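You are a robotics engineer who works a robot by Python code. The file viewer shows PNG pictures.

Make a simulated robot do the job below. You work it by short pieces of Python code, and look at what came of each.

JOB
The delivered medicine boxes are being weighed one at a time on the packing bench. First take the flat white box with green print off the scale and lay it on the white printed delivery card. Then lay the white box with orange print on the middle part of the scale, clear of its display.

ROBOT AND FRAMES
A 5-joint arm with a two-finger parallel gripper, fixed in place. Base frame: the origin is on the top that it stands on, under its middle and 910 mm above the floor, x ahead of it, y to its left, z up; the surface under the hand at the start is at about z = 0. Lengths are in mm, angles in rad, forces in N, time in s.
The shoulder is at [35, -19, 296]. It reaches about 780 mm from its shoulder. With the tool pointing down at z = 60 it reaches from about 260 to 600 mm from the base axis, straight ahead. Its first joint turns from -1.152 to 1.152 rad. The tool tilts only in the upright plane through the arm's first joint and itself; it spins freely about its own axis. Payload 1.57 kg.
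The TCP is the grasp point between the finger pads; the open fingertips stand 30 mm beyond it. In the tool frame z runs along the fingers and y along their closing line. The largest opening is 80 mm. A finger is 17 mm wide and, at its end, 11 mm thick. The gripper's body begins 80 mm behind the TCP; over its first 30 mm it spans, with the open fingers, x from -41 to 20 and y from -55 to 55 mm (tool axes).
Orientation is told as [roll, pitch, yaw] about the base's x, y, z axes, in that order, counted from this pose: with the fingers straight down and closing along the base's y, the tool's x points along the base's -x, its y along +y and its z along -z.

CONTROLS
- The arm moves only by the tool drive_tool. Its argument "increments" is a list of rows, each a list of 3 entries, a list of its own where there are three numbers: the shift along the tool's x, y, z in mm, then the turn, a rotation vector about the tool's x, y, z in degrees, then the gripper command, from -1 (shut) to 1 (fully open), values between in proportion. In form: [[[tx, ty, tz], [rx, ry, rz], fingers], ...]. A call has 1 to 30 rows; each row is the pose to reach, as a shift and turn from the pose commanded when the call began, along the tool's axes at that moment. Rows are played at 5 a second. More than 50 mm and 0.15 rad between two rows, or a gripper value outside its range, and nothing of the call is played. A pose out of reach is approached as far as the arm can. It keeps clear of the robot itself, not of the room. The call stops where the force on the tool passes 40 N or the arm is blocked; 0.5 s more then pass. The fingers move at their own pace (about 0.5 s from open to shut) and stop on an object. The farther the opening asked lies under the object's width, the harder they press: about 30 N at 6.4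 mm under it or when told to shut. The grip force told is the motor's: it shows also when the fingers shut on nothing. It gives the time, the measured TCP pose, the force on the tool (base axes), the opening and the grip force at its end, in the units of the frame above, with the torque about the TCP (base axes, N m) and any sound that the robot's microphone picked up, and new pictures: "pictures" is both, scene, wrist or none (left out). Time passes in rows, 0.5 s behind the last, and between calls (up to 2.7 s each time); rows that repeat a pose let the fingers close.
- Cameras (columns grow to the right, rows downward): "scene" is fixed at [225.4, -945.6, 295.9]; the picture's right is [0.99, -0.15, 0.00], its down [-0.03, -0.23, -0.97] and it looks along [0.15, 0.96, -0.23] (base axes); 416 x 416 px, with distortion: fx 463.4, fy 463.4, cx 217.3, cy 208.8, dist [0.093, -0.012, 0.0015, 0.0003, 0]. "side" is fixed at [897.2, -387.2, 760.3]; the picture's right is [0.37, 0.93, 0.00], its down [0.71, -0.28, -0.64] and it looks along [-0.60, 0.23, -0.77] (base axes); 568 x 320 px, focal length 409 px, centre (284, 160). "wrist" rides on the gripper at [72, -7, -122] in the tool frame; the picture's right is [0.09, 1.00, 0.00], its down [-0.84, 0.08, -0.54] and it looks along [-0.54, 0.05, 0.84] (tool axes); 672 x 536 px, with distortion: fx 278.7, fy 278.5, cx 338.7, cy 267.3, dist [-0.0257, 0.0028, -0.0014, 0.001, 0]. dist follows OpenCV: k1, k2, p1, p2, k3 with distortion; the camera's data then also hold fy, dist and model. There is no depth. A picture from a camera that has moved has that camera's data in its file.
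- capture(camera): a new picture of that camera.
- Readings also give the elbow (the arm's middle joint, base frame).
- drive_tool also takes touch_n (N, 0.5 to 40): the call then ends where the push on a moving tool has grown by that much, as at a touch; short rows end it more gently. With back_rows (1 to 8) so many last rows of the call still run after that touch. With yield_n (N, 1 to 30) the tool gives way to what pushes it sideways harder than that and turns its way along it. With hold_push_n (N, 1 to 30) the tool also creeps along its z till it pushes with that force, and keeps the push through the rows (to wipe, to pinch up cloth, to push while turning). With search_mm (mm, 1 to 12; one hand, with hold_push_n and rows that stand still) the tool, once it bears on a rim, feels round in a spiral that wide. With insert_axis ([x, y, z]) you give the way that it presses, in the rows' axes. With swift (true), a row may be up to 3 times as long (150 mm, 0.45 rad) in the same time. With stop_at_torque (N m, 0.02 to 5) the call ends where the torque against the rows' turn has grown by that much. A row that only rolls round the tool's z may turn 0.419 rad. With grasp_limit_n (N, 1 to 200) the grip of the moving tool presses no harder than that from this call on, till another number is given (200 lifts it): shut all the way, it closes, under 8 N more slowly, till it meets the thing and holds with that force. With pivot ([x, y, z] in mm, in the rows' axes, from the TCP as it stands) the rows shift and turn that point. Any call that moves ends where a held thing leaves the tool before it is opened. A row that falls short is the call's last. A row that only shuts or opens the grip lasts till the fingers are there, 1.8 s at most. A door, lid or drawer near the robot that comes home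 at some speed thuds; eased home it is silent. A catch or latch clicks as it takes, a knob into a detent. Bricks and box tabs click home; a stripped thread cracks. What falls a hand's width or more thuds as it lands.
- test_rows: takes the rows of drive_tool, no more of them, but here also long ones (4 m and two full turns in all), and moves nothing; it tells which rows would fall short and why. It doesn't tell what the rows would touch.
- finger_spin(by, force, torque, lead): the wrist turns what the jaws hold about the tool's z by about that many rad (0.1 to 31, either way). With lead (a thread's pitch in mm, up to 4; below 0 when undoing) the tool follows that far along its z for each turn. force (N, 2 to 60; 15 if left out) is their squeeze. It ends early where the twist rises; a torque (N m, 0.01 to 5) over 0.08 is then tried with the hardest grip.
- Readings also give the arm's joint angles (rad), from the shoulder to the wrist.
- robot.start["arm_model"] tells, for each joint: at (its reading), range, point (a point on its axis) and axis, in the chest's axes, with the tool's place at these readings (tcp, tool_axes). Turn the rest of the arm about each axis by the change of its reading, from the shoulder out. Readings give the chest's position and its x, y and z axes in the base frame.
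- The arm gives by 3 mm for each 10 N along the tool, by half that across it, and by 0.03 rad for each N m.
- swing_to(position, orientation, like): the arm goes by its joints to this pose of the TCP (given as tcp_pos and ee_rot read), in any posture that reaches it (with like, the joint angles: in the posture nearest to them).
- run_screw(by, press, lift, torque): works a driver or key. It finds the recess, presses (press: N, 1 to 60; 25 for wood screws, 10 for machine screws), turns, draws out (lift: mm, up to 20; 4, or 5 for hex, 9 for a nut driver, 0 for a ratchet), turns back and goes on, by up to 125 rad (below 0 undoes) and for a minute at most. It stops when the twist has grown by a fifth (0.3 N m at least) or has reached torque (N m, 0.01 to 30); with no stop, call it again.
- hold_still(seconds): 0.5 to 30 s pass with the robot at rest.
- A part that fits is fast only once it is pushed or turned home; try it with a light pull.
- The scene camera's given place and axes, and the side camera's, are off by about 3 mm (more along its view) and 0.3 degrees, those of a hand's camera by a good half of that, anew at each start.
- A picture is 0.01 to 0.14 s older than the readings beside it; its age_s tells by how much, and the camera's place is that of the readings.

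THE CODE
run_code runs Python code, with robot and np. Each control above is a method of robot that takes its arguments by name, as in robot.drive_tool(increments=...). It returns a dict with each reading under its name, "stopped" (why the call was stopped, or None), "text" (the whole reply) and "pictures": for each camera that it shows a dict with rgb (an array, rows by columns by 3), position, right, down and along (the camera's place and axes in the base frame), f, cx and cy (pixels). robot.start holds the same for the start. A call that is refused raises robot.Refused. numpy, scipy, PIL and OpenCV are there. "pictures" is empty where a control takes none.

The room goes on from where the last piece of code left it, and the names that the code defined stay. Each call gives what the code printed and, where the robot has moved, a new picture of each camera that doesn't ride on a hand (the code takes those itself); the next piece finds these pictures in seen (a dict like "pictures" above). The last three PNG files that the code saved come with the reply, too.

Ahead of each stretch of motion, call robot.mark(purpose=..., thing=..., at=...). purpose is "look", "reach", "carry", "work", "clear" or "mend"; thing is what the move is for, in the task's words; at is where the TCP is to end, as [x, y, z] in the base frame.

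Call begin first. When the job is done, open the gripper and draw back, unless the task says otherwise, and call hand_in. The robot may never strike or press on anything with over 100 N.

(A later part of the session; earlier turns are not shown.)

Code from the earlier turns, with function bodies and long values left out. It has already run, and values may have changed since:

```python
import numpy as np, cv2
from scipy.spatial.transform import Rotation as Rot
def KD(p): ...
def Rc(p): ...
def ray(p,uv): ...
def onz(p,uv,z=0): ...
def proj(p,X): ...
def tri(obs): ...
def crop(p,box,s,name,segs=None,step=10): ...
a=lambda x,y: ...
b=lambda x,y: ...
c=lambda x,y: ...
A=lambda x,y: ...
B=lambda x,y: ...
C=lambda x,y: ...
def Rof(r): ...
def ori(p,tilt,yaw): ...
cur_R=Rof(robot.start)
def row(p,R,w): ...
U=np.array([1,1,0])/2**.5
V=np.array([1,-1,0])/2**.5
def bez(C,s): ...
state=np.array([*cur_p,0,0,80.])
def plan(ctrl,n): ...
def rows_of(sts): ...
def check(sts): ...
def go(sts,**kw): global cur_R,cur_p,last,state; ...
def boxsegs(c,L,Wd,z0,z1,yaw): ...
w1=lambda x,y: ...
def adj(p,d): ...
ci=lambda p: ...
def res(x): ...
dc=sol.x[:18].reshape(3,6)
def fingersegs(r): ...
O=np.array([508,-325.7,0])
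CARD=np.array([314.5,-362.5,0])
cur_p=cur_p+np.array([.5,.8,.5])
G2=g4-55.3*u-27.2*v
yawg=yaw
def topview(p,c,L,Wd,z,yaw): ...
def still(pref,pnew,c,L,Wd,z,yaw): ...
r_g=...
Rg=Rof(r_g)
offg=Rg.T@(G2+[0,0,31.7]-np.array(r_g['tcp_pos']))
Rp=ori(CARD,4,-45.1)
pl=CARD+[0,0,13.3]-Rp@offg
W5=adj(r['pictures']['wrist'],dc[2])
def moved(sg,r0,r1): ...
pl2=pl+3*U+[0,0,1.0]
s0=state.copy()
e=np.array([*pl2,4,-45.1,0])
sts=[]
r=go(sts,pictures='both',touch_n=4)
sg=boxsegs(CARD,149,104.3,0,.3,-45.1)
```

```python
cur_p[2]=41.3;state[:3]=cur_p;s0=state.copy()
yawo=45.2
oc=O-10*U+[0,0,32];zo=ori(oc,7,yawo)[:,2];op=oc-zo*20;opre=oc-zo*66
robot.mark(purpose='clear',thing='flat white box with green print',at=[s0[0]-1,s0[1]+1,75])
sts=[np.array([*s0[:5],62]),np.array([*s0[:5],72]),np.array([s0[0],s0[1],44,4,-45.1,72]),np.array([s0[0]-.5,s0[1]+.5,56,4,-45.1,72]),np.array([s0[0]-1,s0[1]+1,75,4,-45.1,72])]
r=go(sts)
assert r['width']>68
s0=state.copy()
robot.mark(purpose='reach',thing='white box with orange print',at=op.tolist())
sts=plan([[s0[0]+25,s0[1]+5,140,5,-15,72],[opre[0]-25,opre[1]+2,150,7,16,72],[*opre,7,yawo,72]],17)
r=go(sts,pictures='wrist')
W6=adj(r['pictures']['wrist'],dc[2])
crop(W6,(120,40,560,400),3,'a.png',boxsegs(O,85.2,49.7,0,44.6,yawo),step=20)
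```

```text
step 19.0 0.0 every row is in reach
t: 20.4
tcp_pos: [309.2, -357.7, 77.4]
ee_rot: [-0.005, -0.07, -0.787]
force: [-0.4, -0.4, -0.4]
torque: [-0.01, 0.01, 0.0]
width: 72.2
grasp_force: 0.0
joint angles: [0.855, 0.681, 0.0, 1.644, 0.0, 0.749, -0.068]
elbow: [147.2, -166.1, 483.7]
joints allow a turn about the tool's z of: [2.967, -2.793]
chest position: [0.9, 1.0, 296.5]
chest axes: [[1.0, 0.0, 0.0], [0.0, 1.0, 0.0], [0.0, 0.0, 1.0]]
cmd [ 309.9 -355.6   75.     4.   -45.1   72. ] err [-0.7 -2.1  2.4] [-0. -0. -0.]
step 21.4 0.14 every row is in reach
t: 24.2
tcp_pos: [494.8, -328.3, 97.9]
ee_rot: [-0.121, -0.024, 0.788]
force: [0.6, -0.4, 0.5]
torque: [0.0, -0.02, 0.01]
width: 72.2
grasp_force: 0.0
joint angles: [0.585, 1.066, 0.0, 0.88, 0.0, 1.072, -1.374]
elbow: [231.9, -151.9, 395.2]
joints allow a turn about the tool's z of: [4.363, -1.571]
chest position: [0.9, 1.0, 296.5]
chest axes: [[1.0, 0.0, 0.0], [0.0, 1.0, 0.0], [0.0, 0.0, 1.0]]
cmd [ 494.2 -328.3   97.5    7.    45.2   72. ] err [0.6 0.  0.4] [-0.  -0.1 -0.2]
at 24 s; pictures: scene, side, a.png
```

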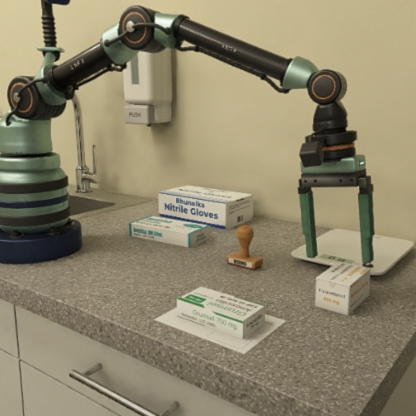

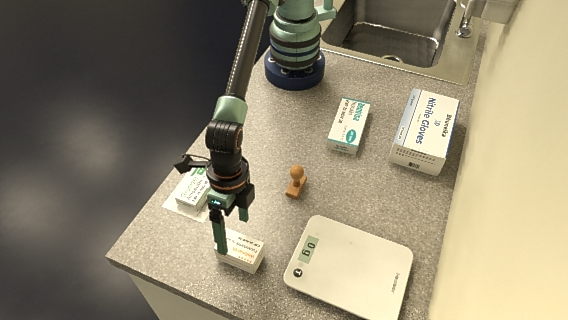

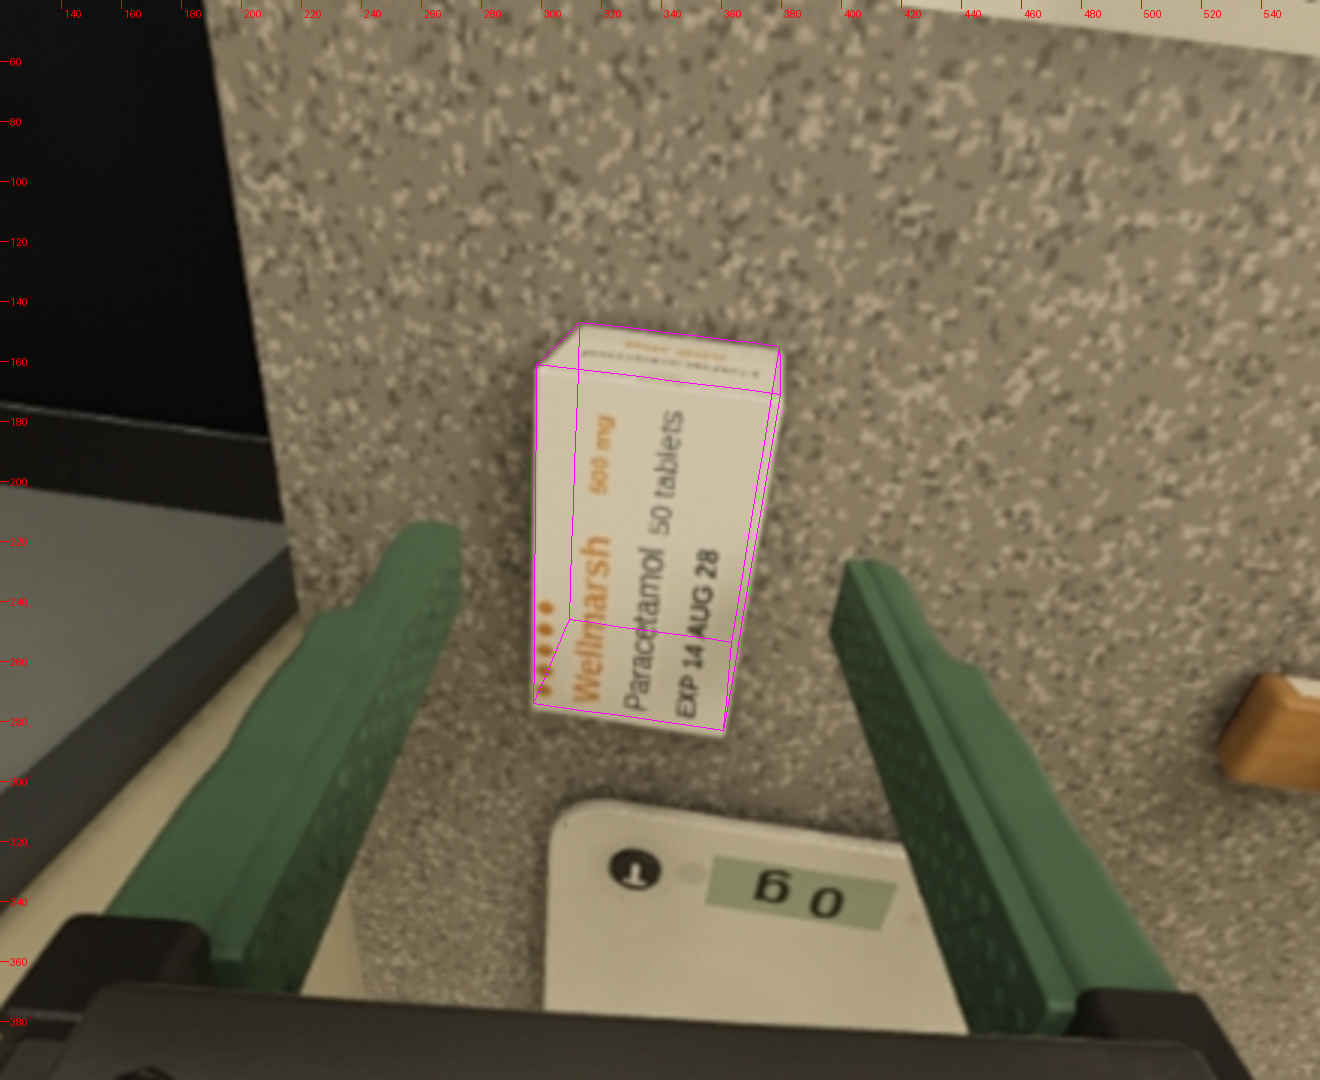

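```python
op=oc-zo*23
robot.mark(purpose='reach',thing='white box with orange print',at=op.tolist())
r=go(plan([[*op,7,yawo,72]],4),pictures='wrist',touch_n=5)
W7=adj(r['pictures']['wrist'],dc[2])
if r['stopped'] is None and still(W6,W7,O,85,49,44.6,yawo):
    r=go([np.array([*op,7,yawo,0.])],pictures='wrist',grasp_limit_n=12);r_o=r
    W7=adj(r['pictures']['wrist'],dc[2])
crop(W7,(120,40,560,400),3,'a.png',boxsegs(O,85.2,49.7,0,44.6,yawo),step=20)
```

```text
step 14.8 0.0 every row is in reach
t: 26.4
tcp_pos: [499.9, -331.2, 56.7]
ee_rot: [-0.12, -0.024, 0.79]
force: [0.6, 0.2, 1.5]
torque: [0.01, 0.03, -0.01]
width: 72.2
grasp_force: 0.2
joint angles: [0.586, 1.183, 0.0, 0.81, 0.0, 1.026, -1.374]
elbow: [235.1, -161.6, 372.6]
joints allow a turn about the tool's z of: [4.363, -1.571]
chest position: [0.9, 1.0, 296.5]
chest axes: [[1.0, 0.0, 0.0], [0.0, 1.0, 0.0], [0.0, 0.0, 1.0]]
cmd [ 498.6 -331.2   54.8    7.    45.2   72. ] err [1.3 0.  1.9] [ 0.  -0.  -0.1]
match 0.96 [ 1 -1]
step 0.0 0.0 every row is in reach
t: 28.0
tcp_pos: [499.8, -331.3, 56.7]
ee_rot: [-0.12, -0.024, 0.79]
force: [0.7, 0.6, -0.3]
mean force: [0.01, -0.1, 0.07]
torque: [0.01, -0.01, -0.01]
width: 51.0
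grasp_force: 10.8
joint angles: [0.586, 1.182, 0.0, 0.81, 0.0, 1.026, -1.375]
elbow: [243.6, -158.4, 370.3]
joints allow a turn about the tool's z of: [4.363, -1.571]
chest position: [0.9, 1.0, 296.5]
chest axes: [[1.0, 0.0, 0.0], [0.0, 1.0, 0.0], [0.0, 0.0, 1.0]]
cmd [ 498.6 -331.2   54.8    7.    45.2    0. ] err [ 1.2 -0.1  1.9] [ 0.  -0.  -0.1]
at 28 s; pictures: scene, side, a.png
```

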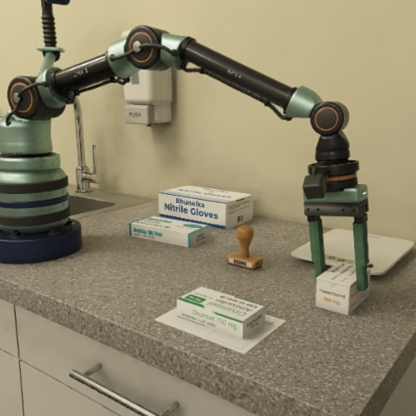

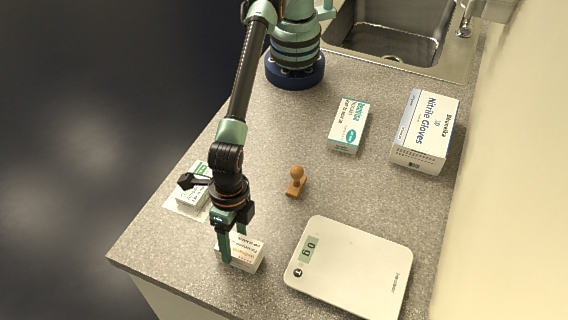

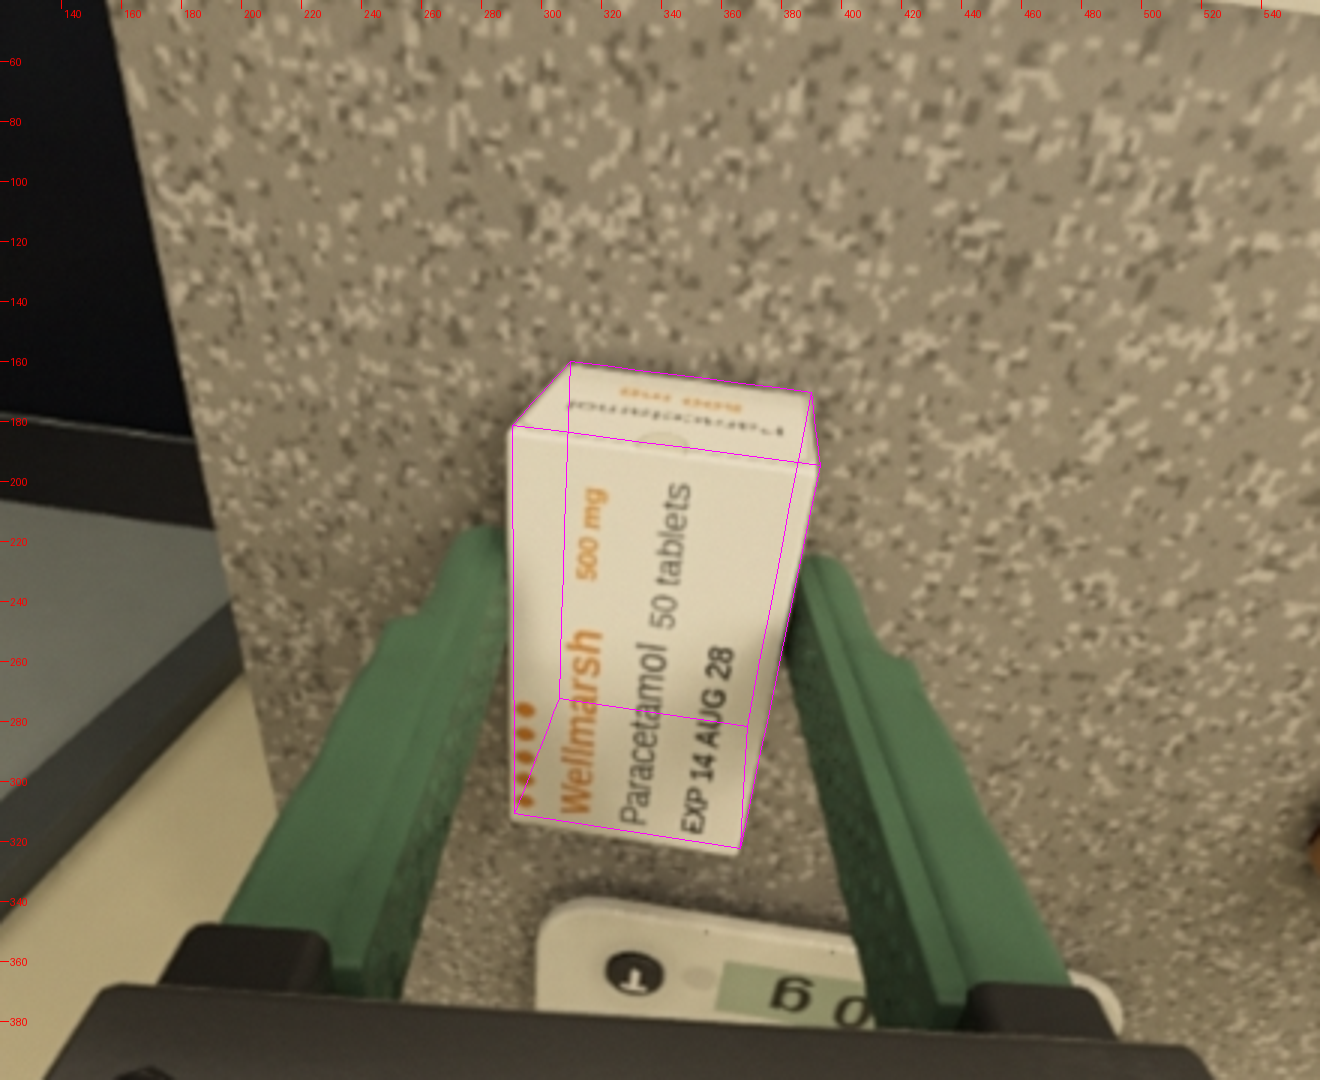

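```python
Ro=Rof(r_o);offo=Ro.T@(O+.8*U-np.array(r_o['tcp_pos']))
TG=346*U+528.8*V
Rp=ori(TG,8,46.5);po=TG+[0,0,18.7+1.8]-Rp@offo;print(TG,po,np.degrees(Rot.from_matrix(Rp@Ro.T).as_rotvec()))
robot.mark(purpose='carry',thing='white box with orange print',at=po.tolist())
s0=state.copy()
sts=plan([[s0[0]-2,s0[1]+2,140,7.2,45.5,0],[po[0]-18,po[1]-28,140,8,46.2,0],[po[0],po[1],po[2]+13,8,46.5,0]],13)
print(np.array(sts))
r=go(sts,pictures='both')
W8=adj(r['pictures']['wrist'],dc[2])
sg=moved(boxsegs(O,85.2,49.7,0,44.6,yawo),r_o,r)+boxsegs(337.2*U+528.5*V,221,172,18.6,18.7,45)
crop(W8,(120,20,600,400),2,'a.png',sg,step=20)
crop(adj(r['pictures']['scene'],dc[0]),(280,180,416,295),7,'b.png',sg)
```

```text
[ 618.6 -129.3    0. ] [ 608.2 -137.7   76.6] [ 2.  -1.9  1.7]
[[ 498.6 -331.    59.1    7.    45.2    0. ]
 [ 499.3 -328.9   70.1    7.    45.3    0. ]
 [ 502.6 -322.3   84.8    7.1   45.3    0. ]
 [ 509.9 -308.6   99.9    7.2   45.5    0. ]
 [ 521.7 -287.2  112.6    7.3   45.6    0. ]
 [ 537.2 -259.5  120.9    7.5   45.8    0. ]
 [ 554.7 -228.7  123.9    7.7   45.9    0. ]
 [ 571.8 -199.   121.8    7.8   46.1    0. ]
 [ 586.4 -174.   115.6    7.9   46.2    0. ]
 [ 597.1 -155.8  107.2    8.    46.4    0. ]
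 [ 603.8 -144.6   98.6    8.    46.4    0. ]
 [ 607.2 -139.3   92.1    8.    46.5    0. ]
 [ 608.2 -137.7   89.6    8.    46.5    0. ]]
step 35.5 0.009 every row is in reach
t: 31.1
tcp_pos: [609.2, -137.7, 90.0]
ee_rot: [-0.119, -0.069, 0.818]
force: [-0.4, -0.2, -1.0]
torque: [0.0, 0.0, -0.03]
width: 51.0
grasp_force: 10.6
joint angles: [0.222, 1.29, 0.0, 0.494, 0.0, 1.22, -1.035]
elbow: [287.2, -60.1, 342.2]
joints allow a turn about the tool's z of: [4.014, -1.92]
chest position: [0.9, 1.0, 296.5]
chest axes: [[1.0, 0.0, 0.0], [0.0, 1.0, 0.0], [0.0, 0.0, 1.0]]
cmd [ 608.2 -137.7   89.6    8.    46.5    0. ] err [1.  0.  0.4] [-0.   0.1 -0.1]
at 31 s; pictures: scene, side, a.png, b.png
```

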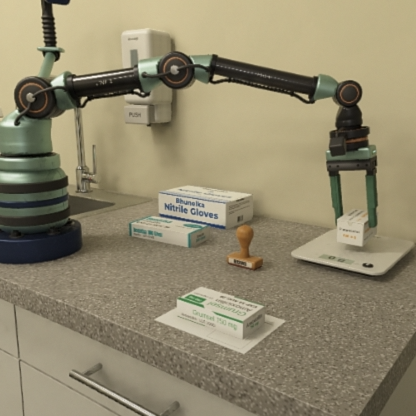

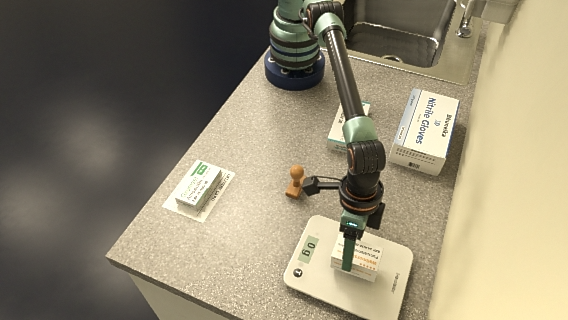

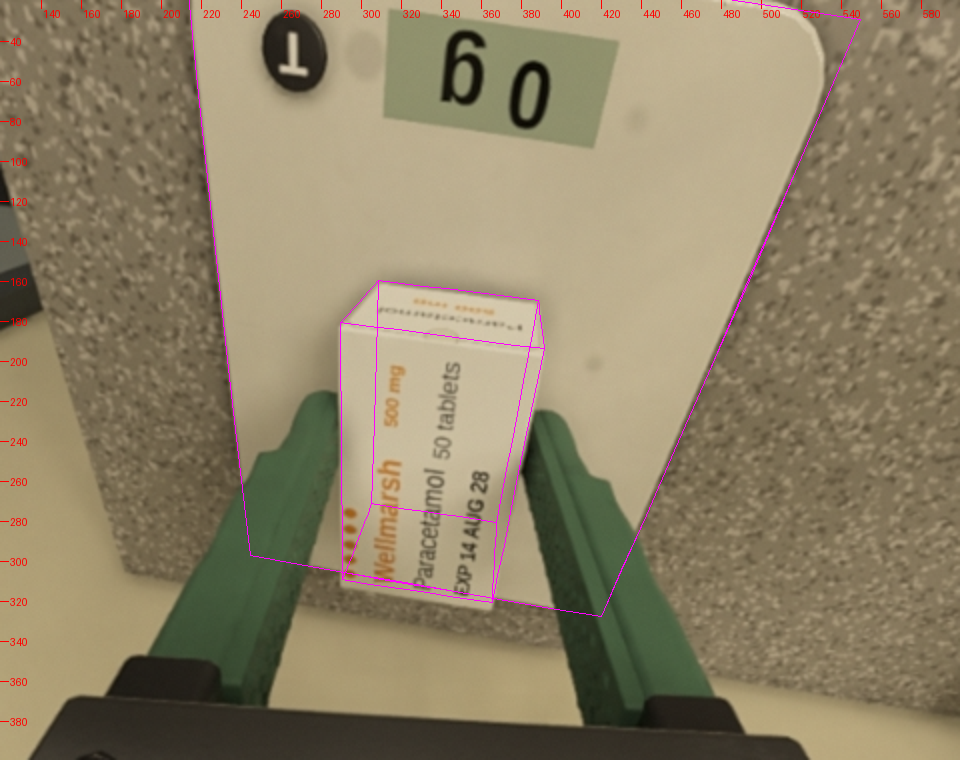

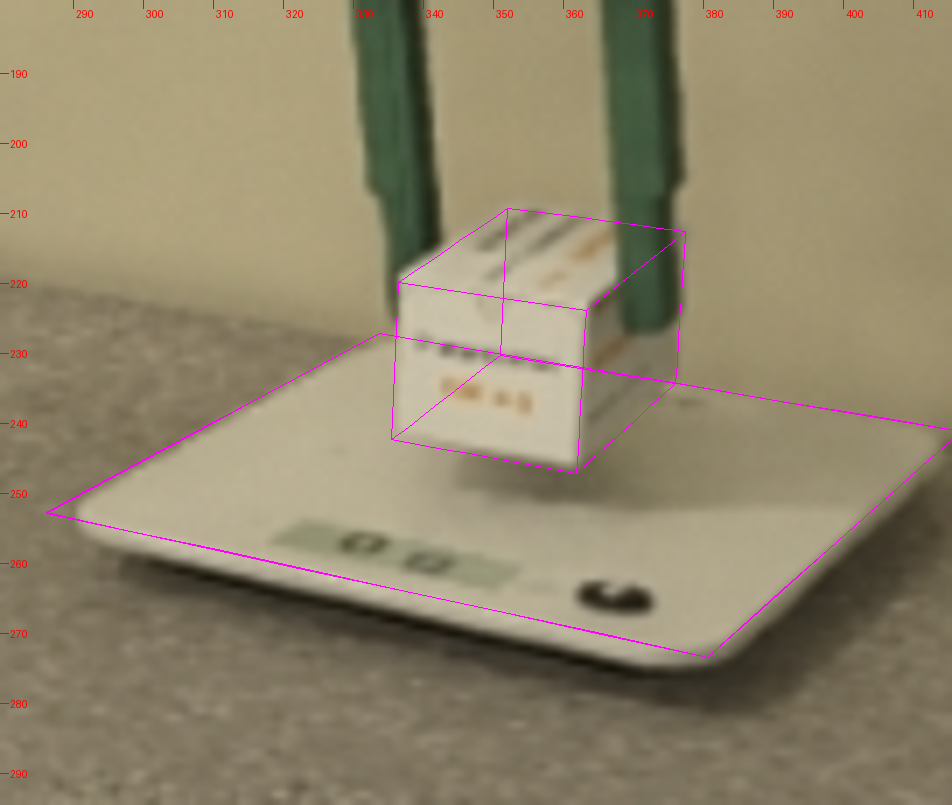

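```python
robot.mark(purpose='carry',thing='white box with orange print',at=po.tolist())
s0=state.copy()
sts=[np.array([s0[0],s0[1],z,8,46.5,0]) for z in (85,81,78,75.7,73.8)]
r=go(sts,pictures='both',touch_n=3)
crop(adj(r['pictures']['wrist'],dc[2]),(120,0,600,400),2,'a.png',None,step=20)
crop(adj(r['pictures']['scene'],dc[0]),(280,180,416,295),7,'b.png',None)
```

```text
step 4.6 0.0 every row is in reach
t: 32.3
tcp_pos: [609.7, -137.8, 76.3]
ee_rot: [-0.12, -0.07, 0.818]
force: [-0.3, 1.4, 1.2]
torque: [-0.01, 0.01, 0.0]
width: 51.0
grasp_force: 10.5
joint angles: [0.223, 1.316, 0.0, 0.496, 0.0, 1.19, -1.035]
elbow: [287.4, -62.7, 336.9]
joints allow a turn about the tool's z of: [4.014, -1.92]
chest position: [0.9, 1.0, 296.5]
chest axes: [[1.0, 0.0, 0.0], [0.0, 1.0, 0.0], [0.0, 0.0, 1.0]]
cmd [ 608.2 -137.7   73.8    8.    46.5    0. ] err [ 1.5 -0.1  2.5] [-0.   0.  -0.1]
at 32 s; pictures: scene, side, a.png, b.png
```

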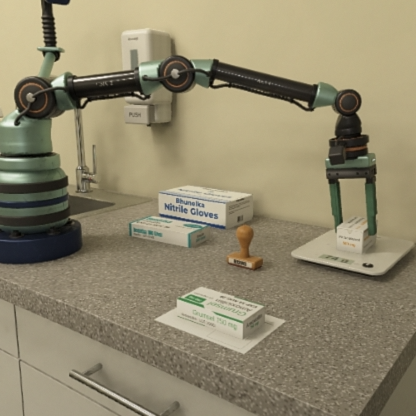

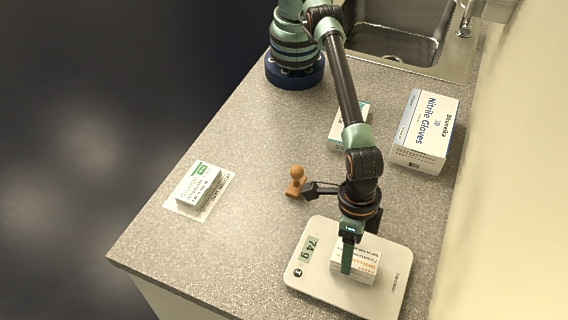

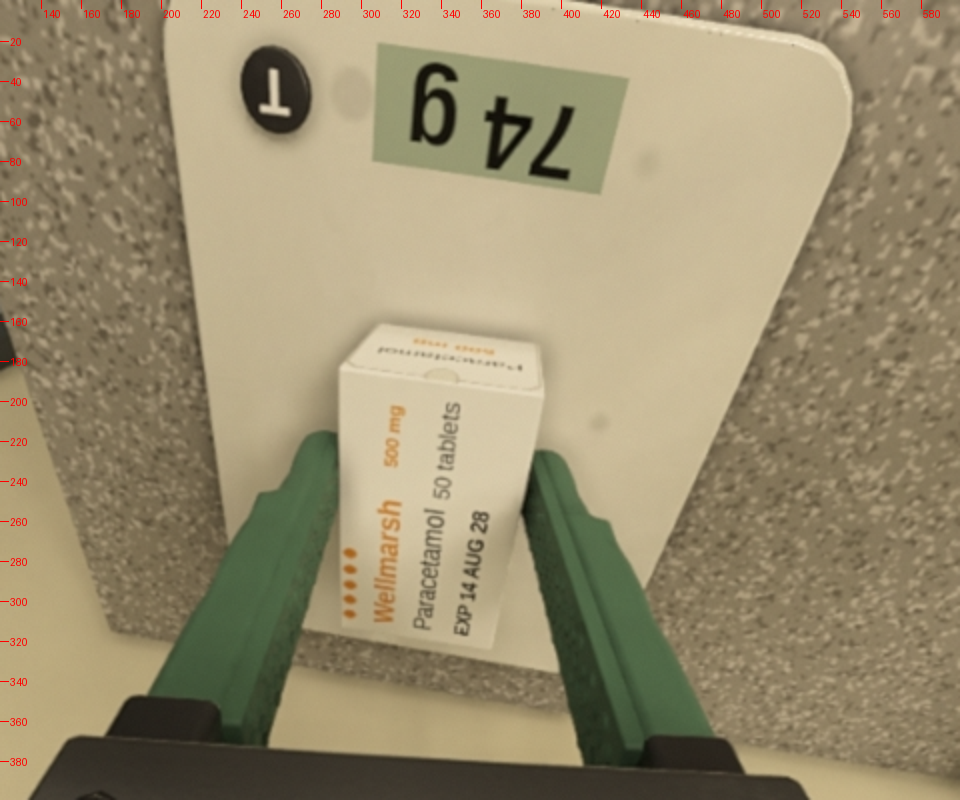

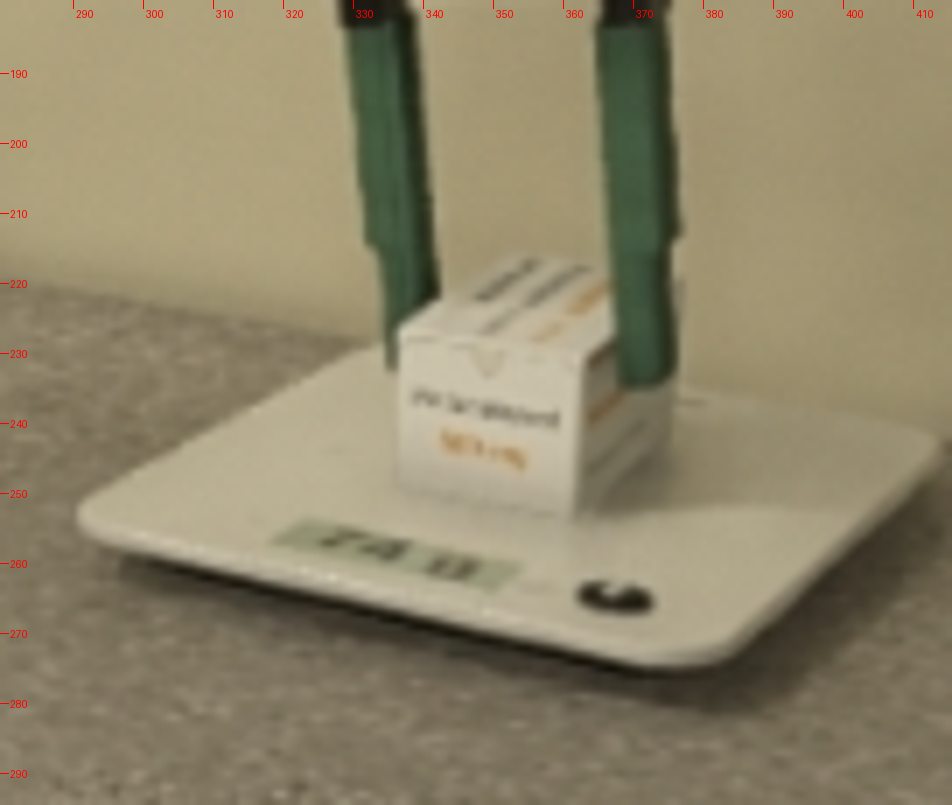

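```python
s0=state.copy();z_=cur_R[:,2]
end=np.array([535,-121,215.])
robot.mark(purpose='clear',thing='white box with orange print',at=end.tolist())
sts=[np.array([*s0[:5],60]),np.array([*s0[:5],76])]+plan([[*(s0[:3]-z_*70),8,46.5,80],[*(s0[:3]-z_*115+[-8,2,0]),7,46.5,80],[*end,4,46.5,80]],9)
r=go(sts,pictures='both')
sg=boxsegs(TG,85.2,49.7,18.7,63.3,46.5)+boxsegs(CARD,110.6,54.4,.3,26,-45.1)+boxsegs(CARD,149,104.3,0,.3,-45.1)
crop(adj(r['pictures']['wrist'],dc[2]),(60,0,620,400),2,'a.png',None,step=40)
crop(adj(r['pictures']['scene'],dc[0]),(120,170,416,370),4,'b.png',sg,step=40)
crop(adj(robot.capture(camera='side')['pictures']['side'],dc[1]),(150,80,470,320),4,'c.png',sg,step=40)
```

```text
step 26.5 0.016 every row is in reach
t: 35.6
tcp_pos: [534.6, -121.6, 216.4]
ee_rot: [-0.067, -0.039, 0.815]
force: [-0.7, -0.5, -0.1]
torque: [-0.03, 0.01, 0.04]
width: 78.7
grasp_force: 0.0
joint angles: [0.225, 0.738, 0.0, 1.042, 0.0, 1.285, -1.038]
elbow: [225.6, -52.8, 470.4]
joints allow a turn about the tool's z of: [4.014, -1.92]
chest position: [0.9, 1.0, 296.5]
chest axes: [[1.0, 0.0, 0.0], [0.0, 1.0, 0.0], [0.0, 0.0, 1.0]]
cmd [ 535.  -121.   215.     4.    46.5   80. ] err [-0.4 -0.6  1.4] [-0.1 -0.4  0.1]
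at 36 s; pictures: scene, side, a.png, b.png, c.png
```

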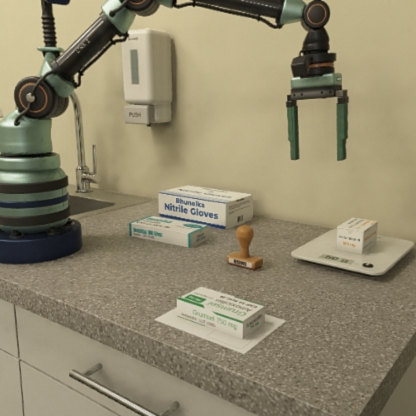

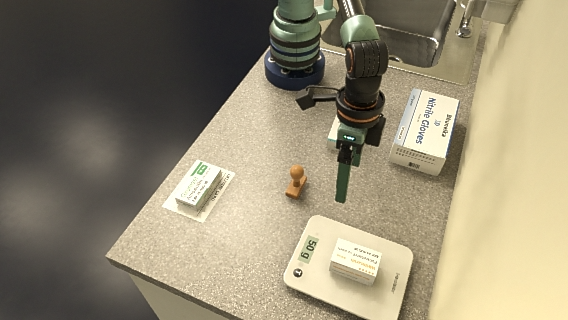

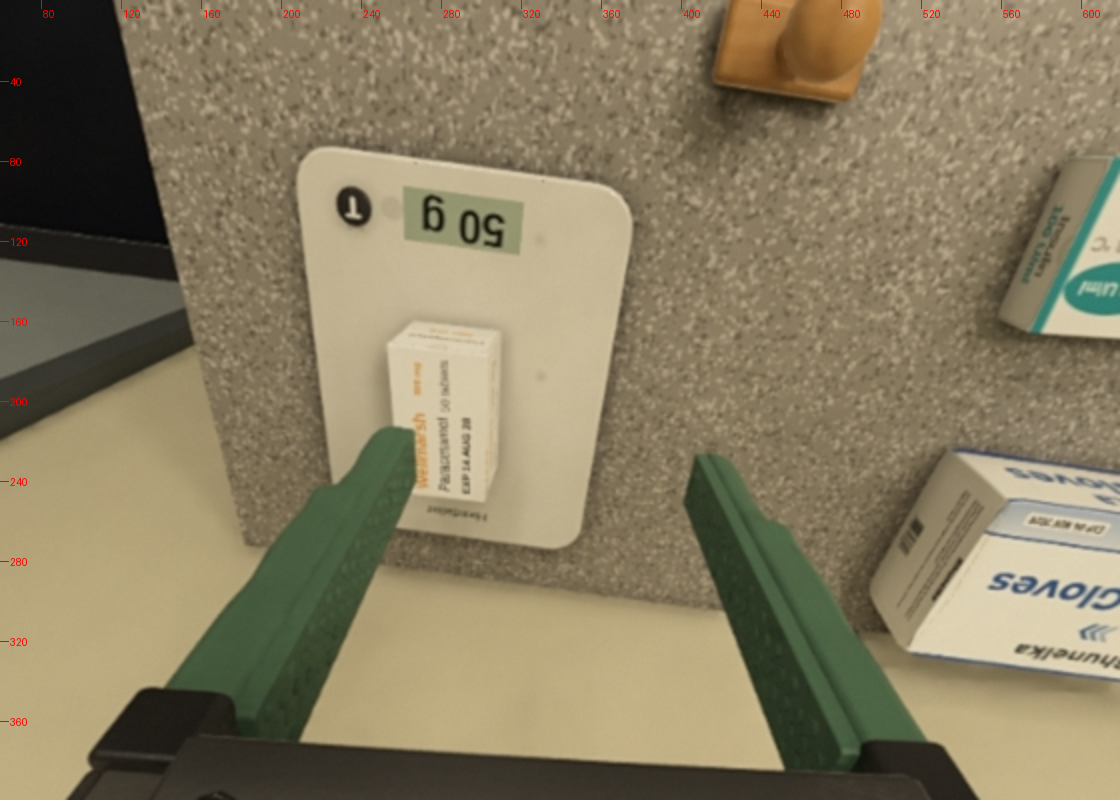

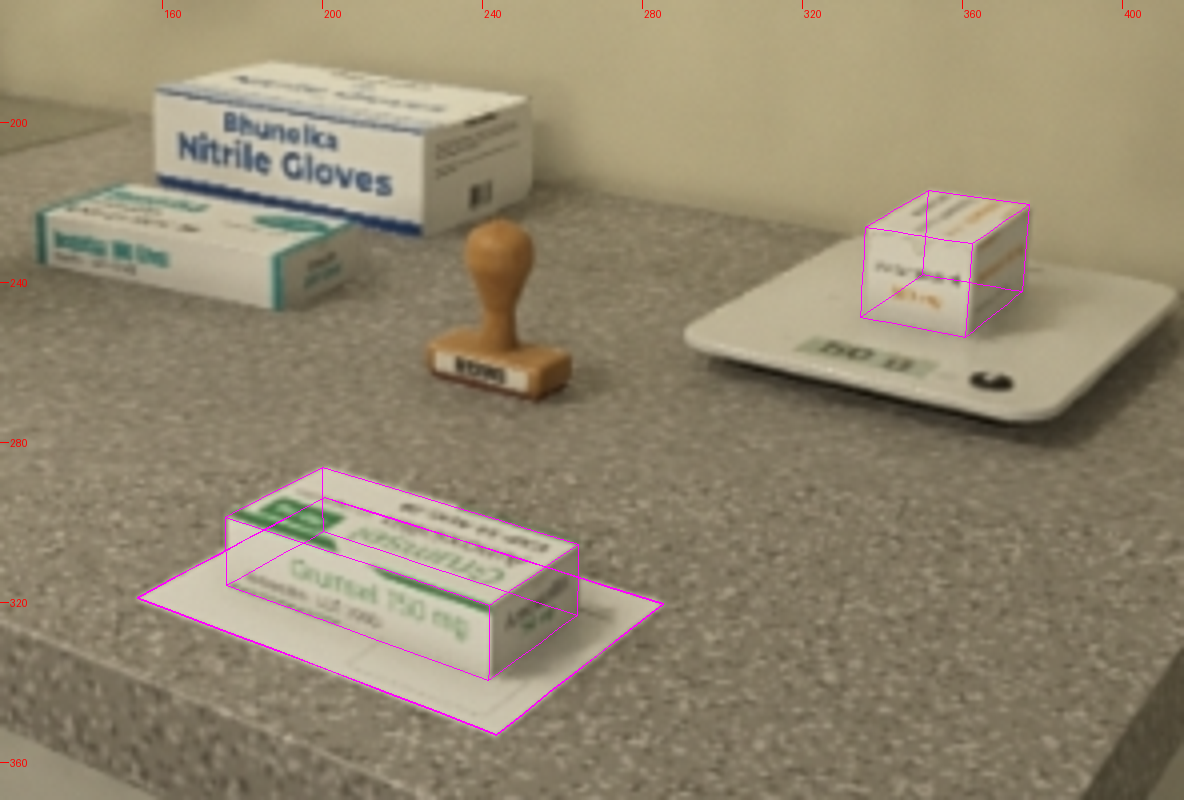

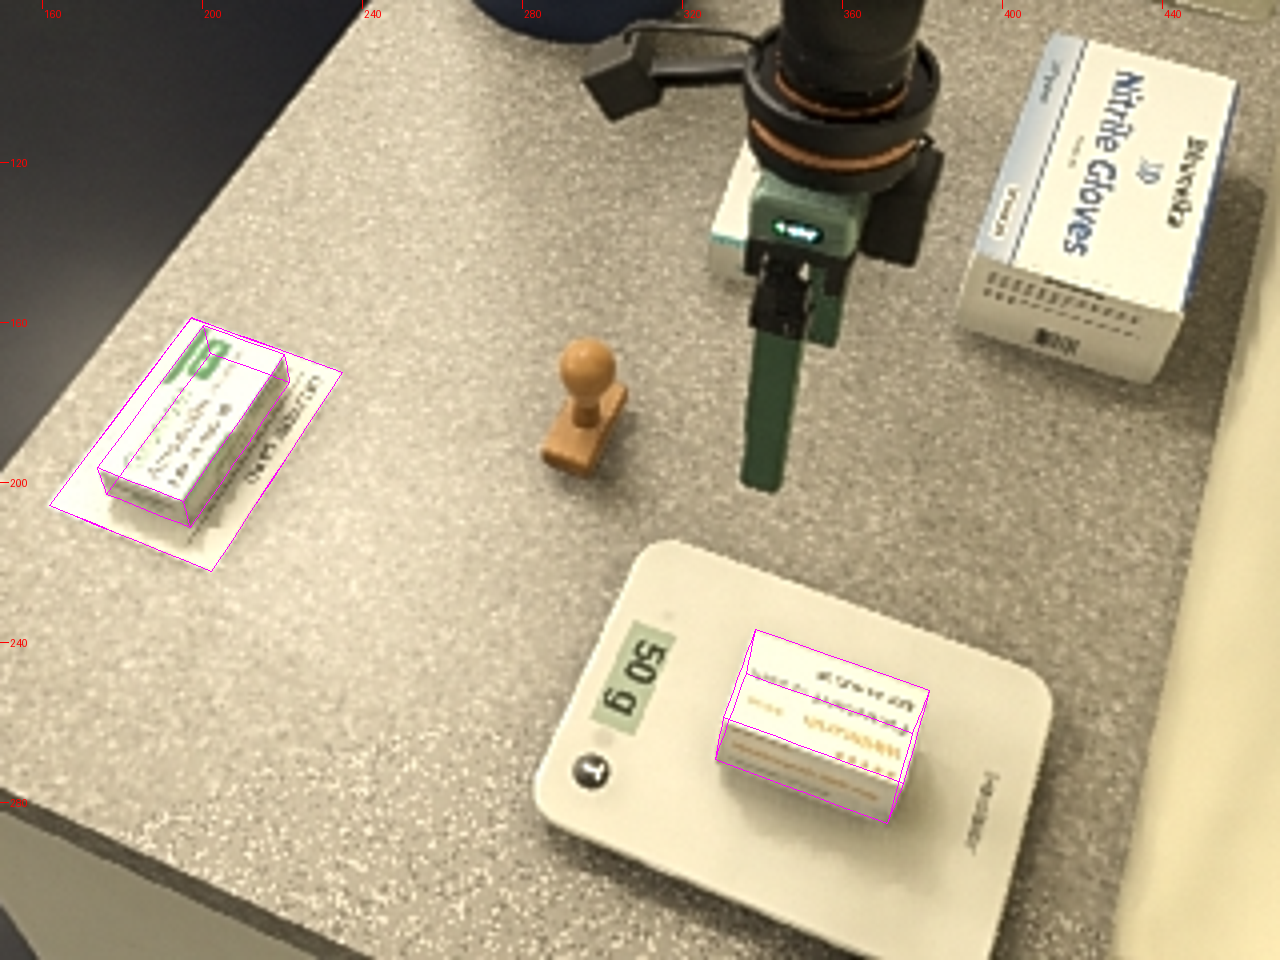

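Request:
hand_in()

```text
Handed in.
```

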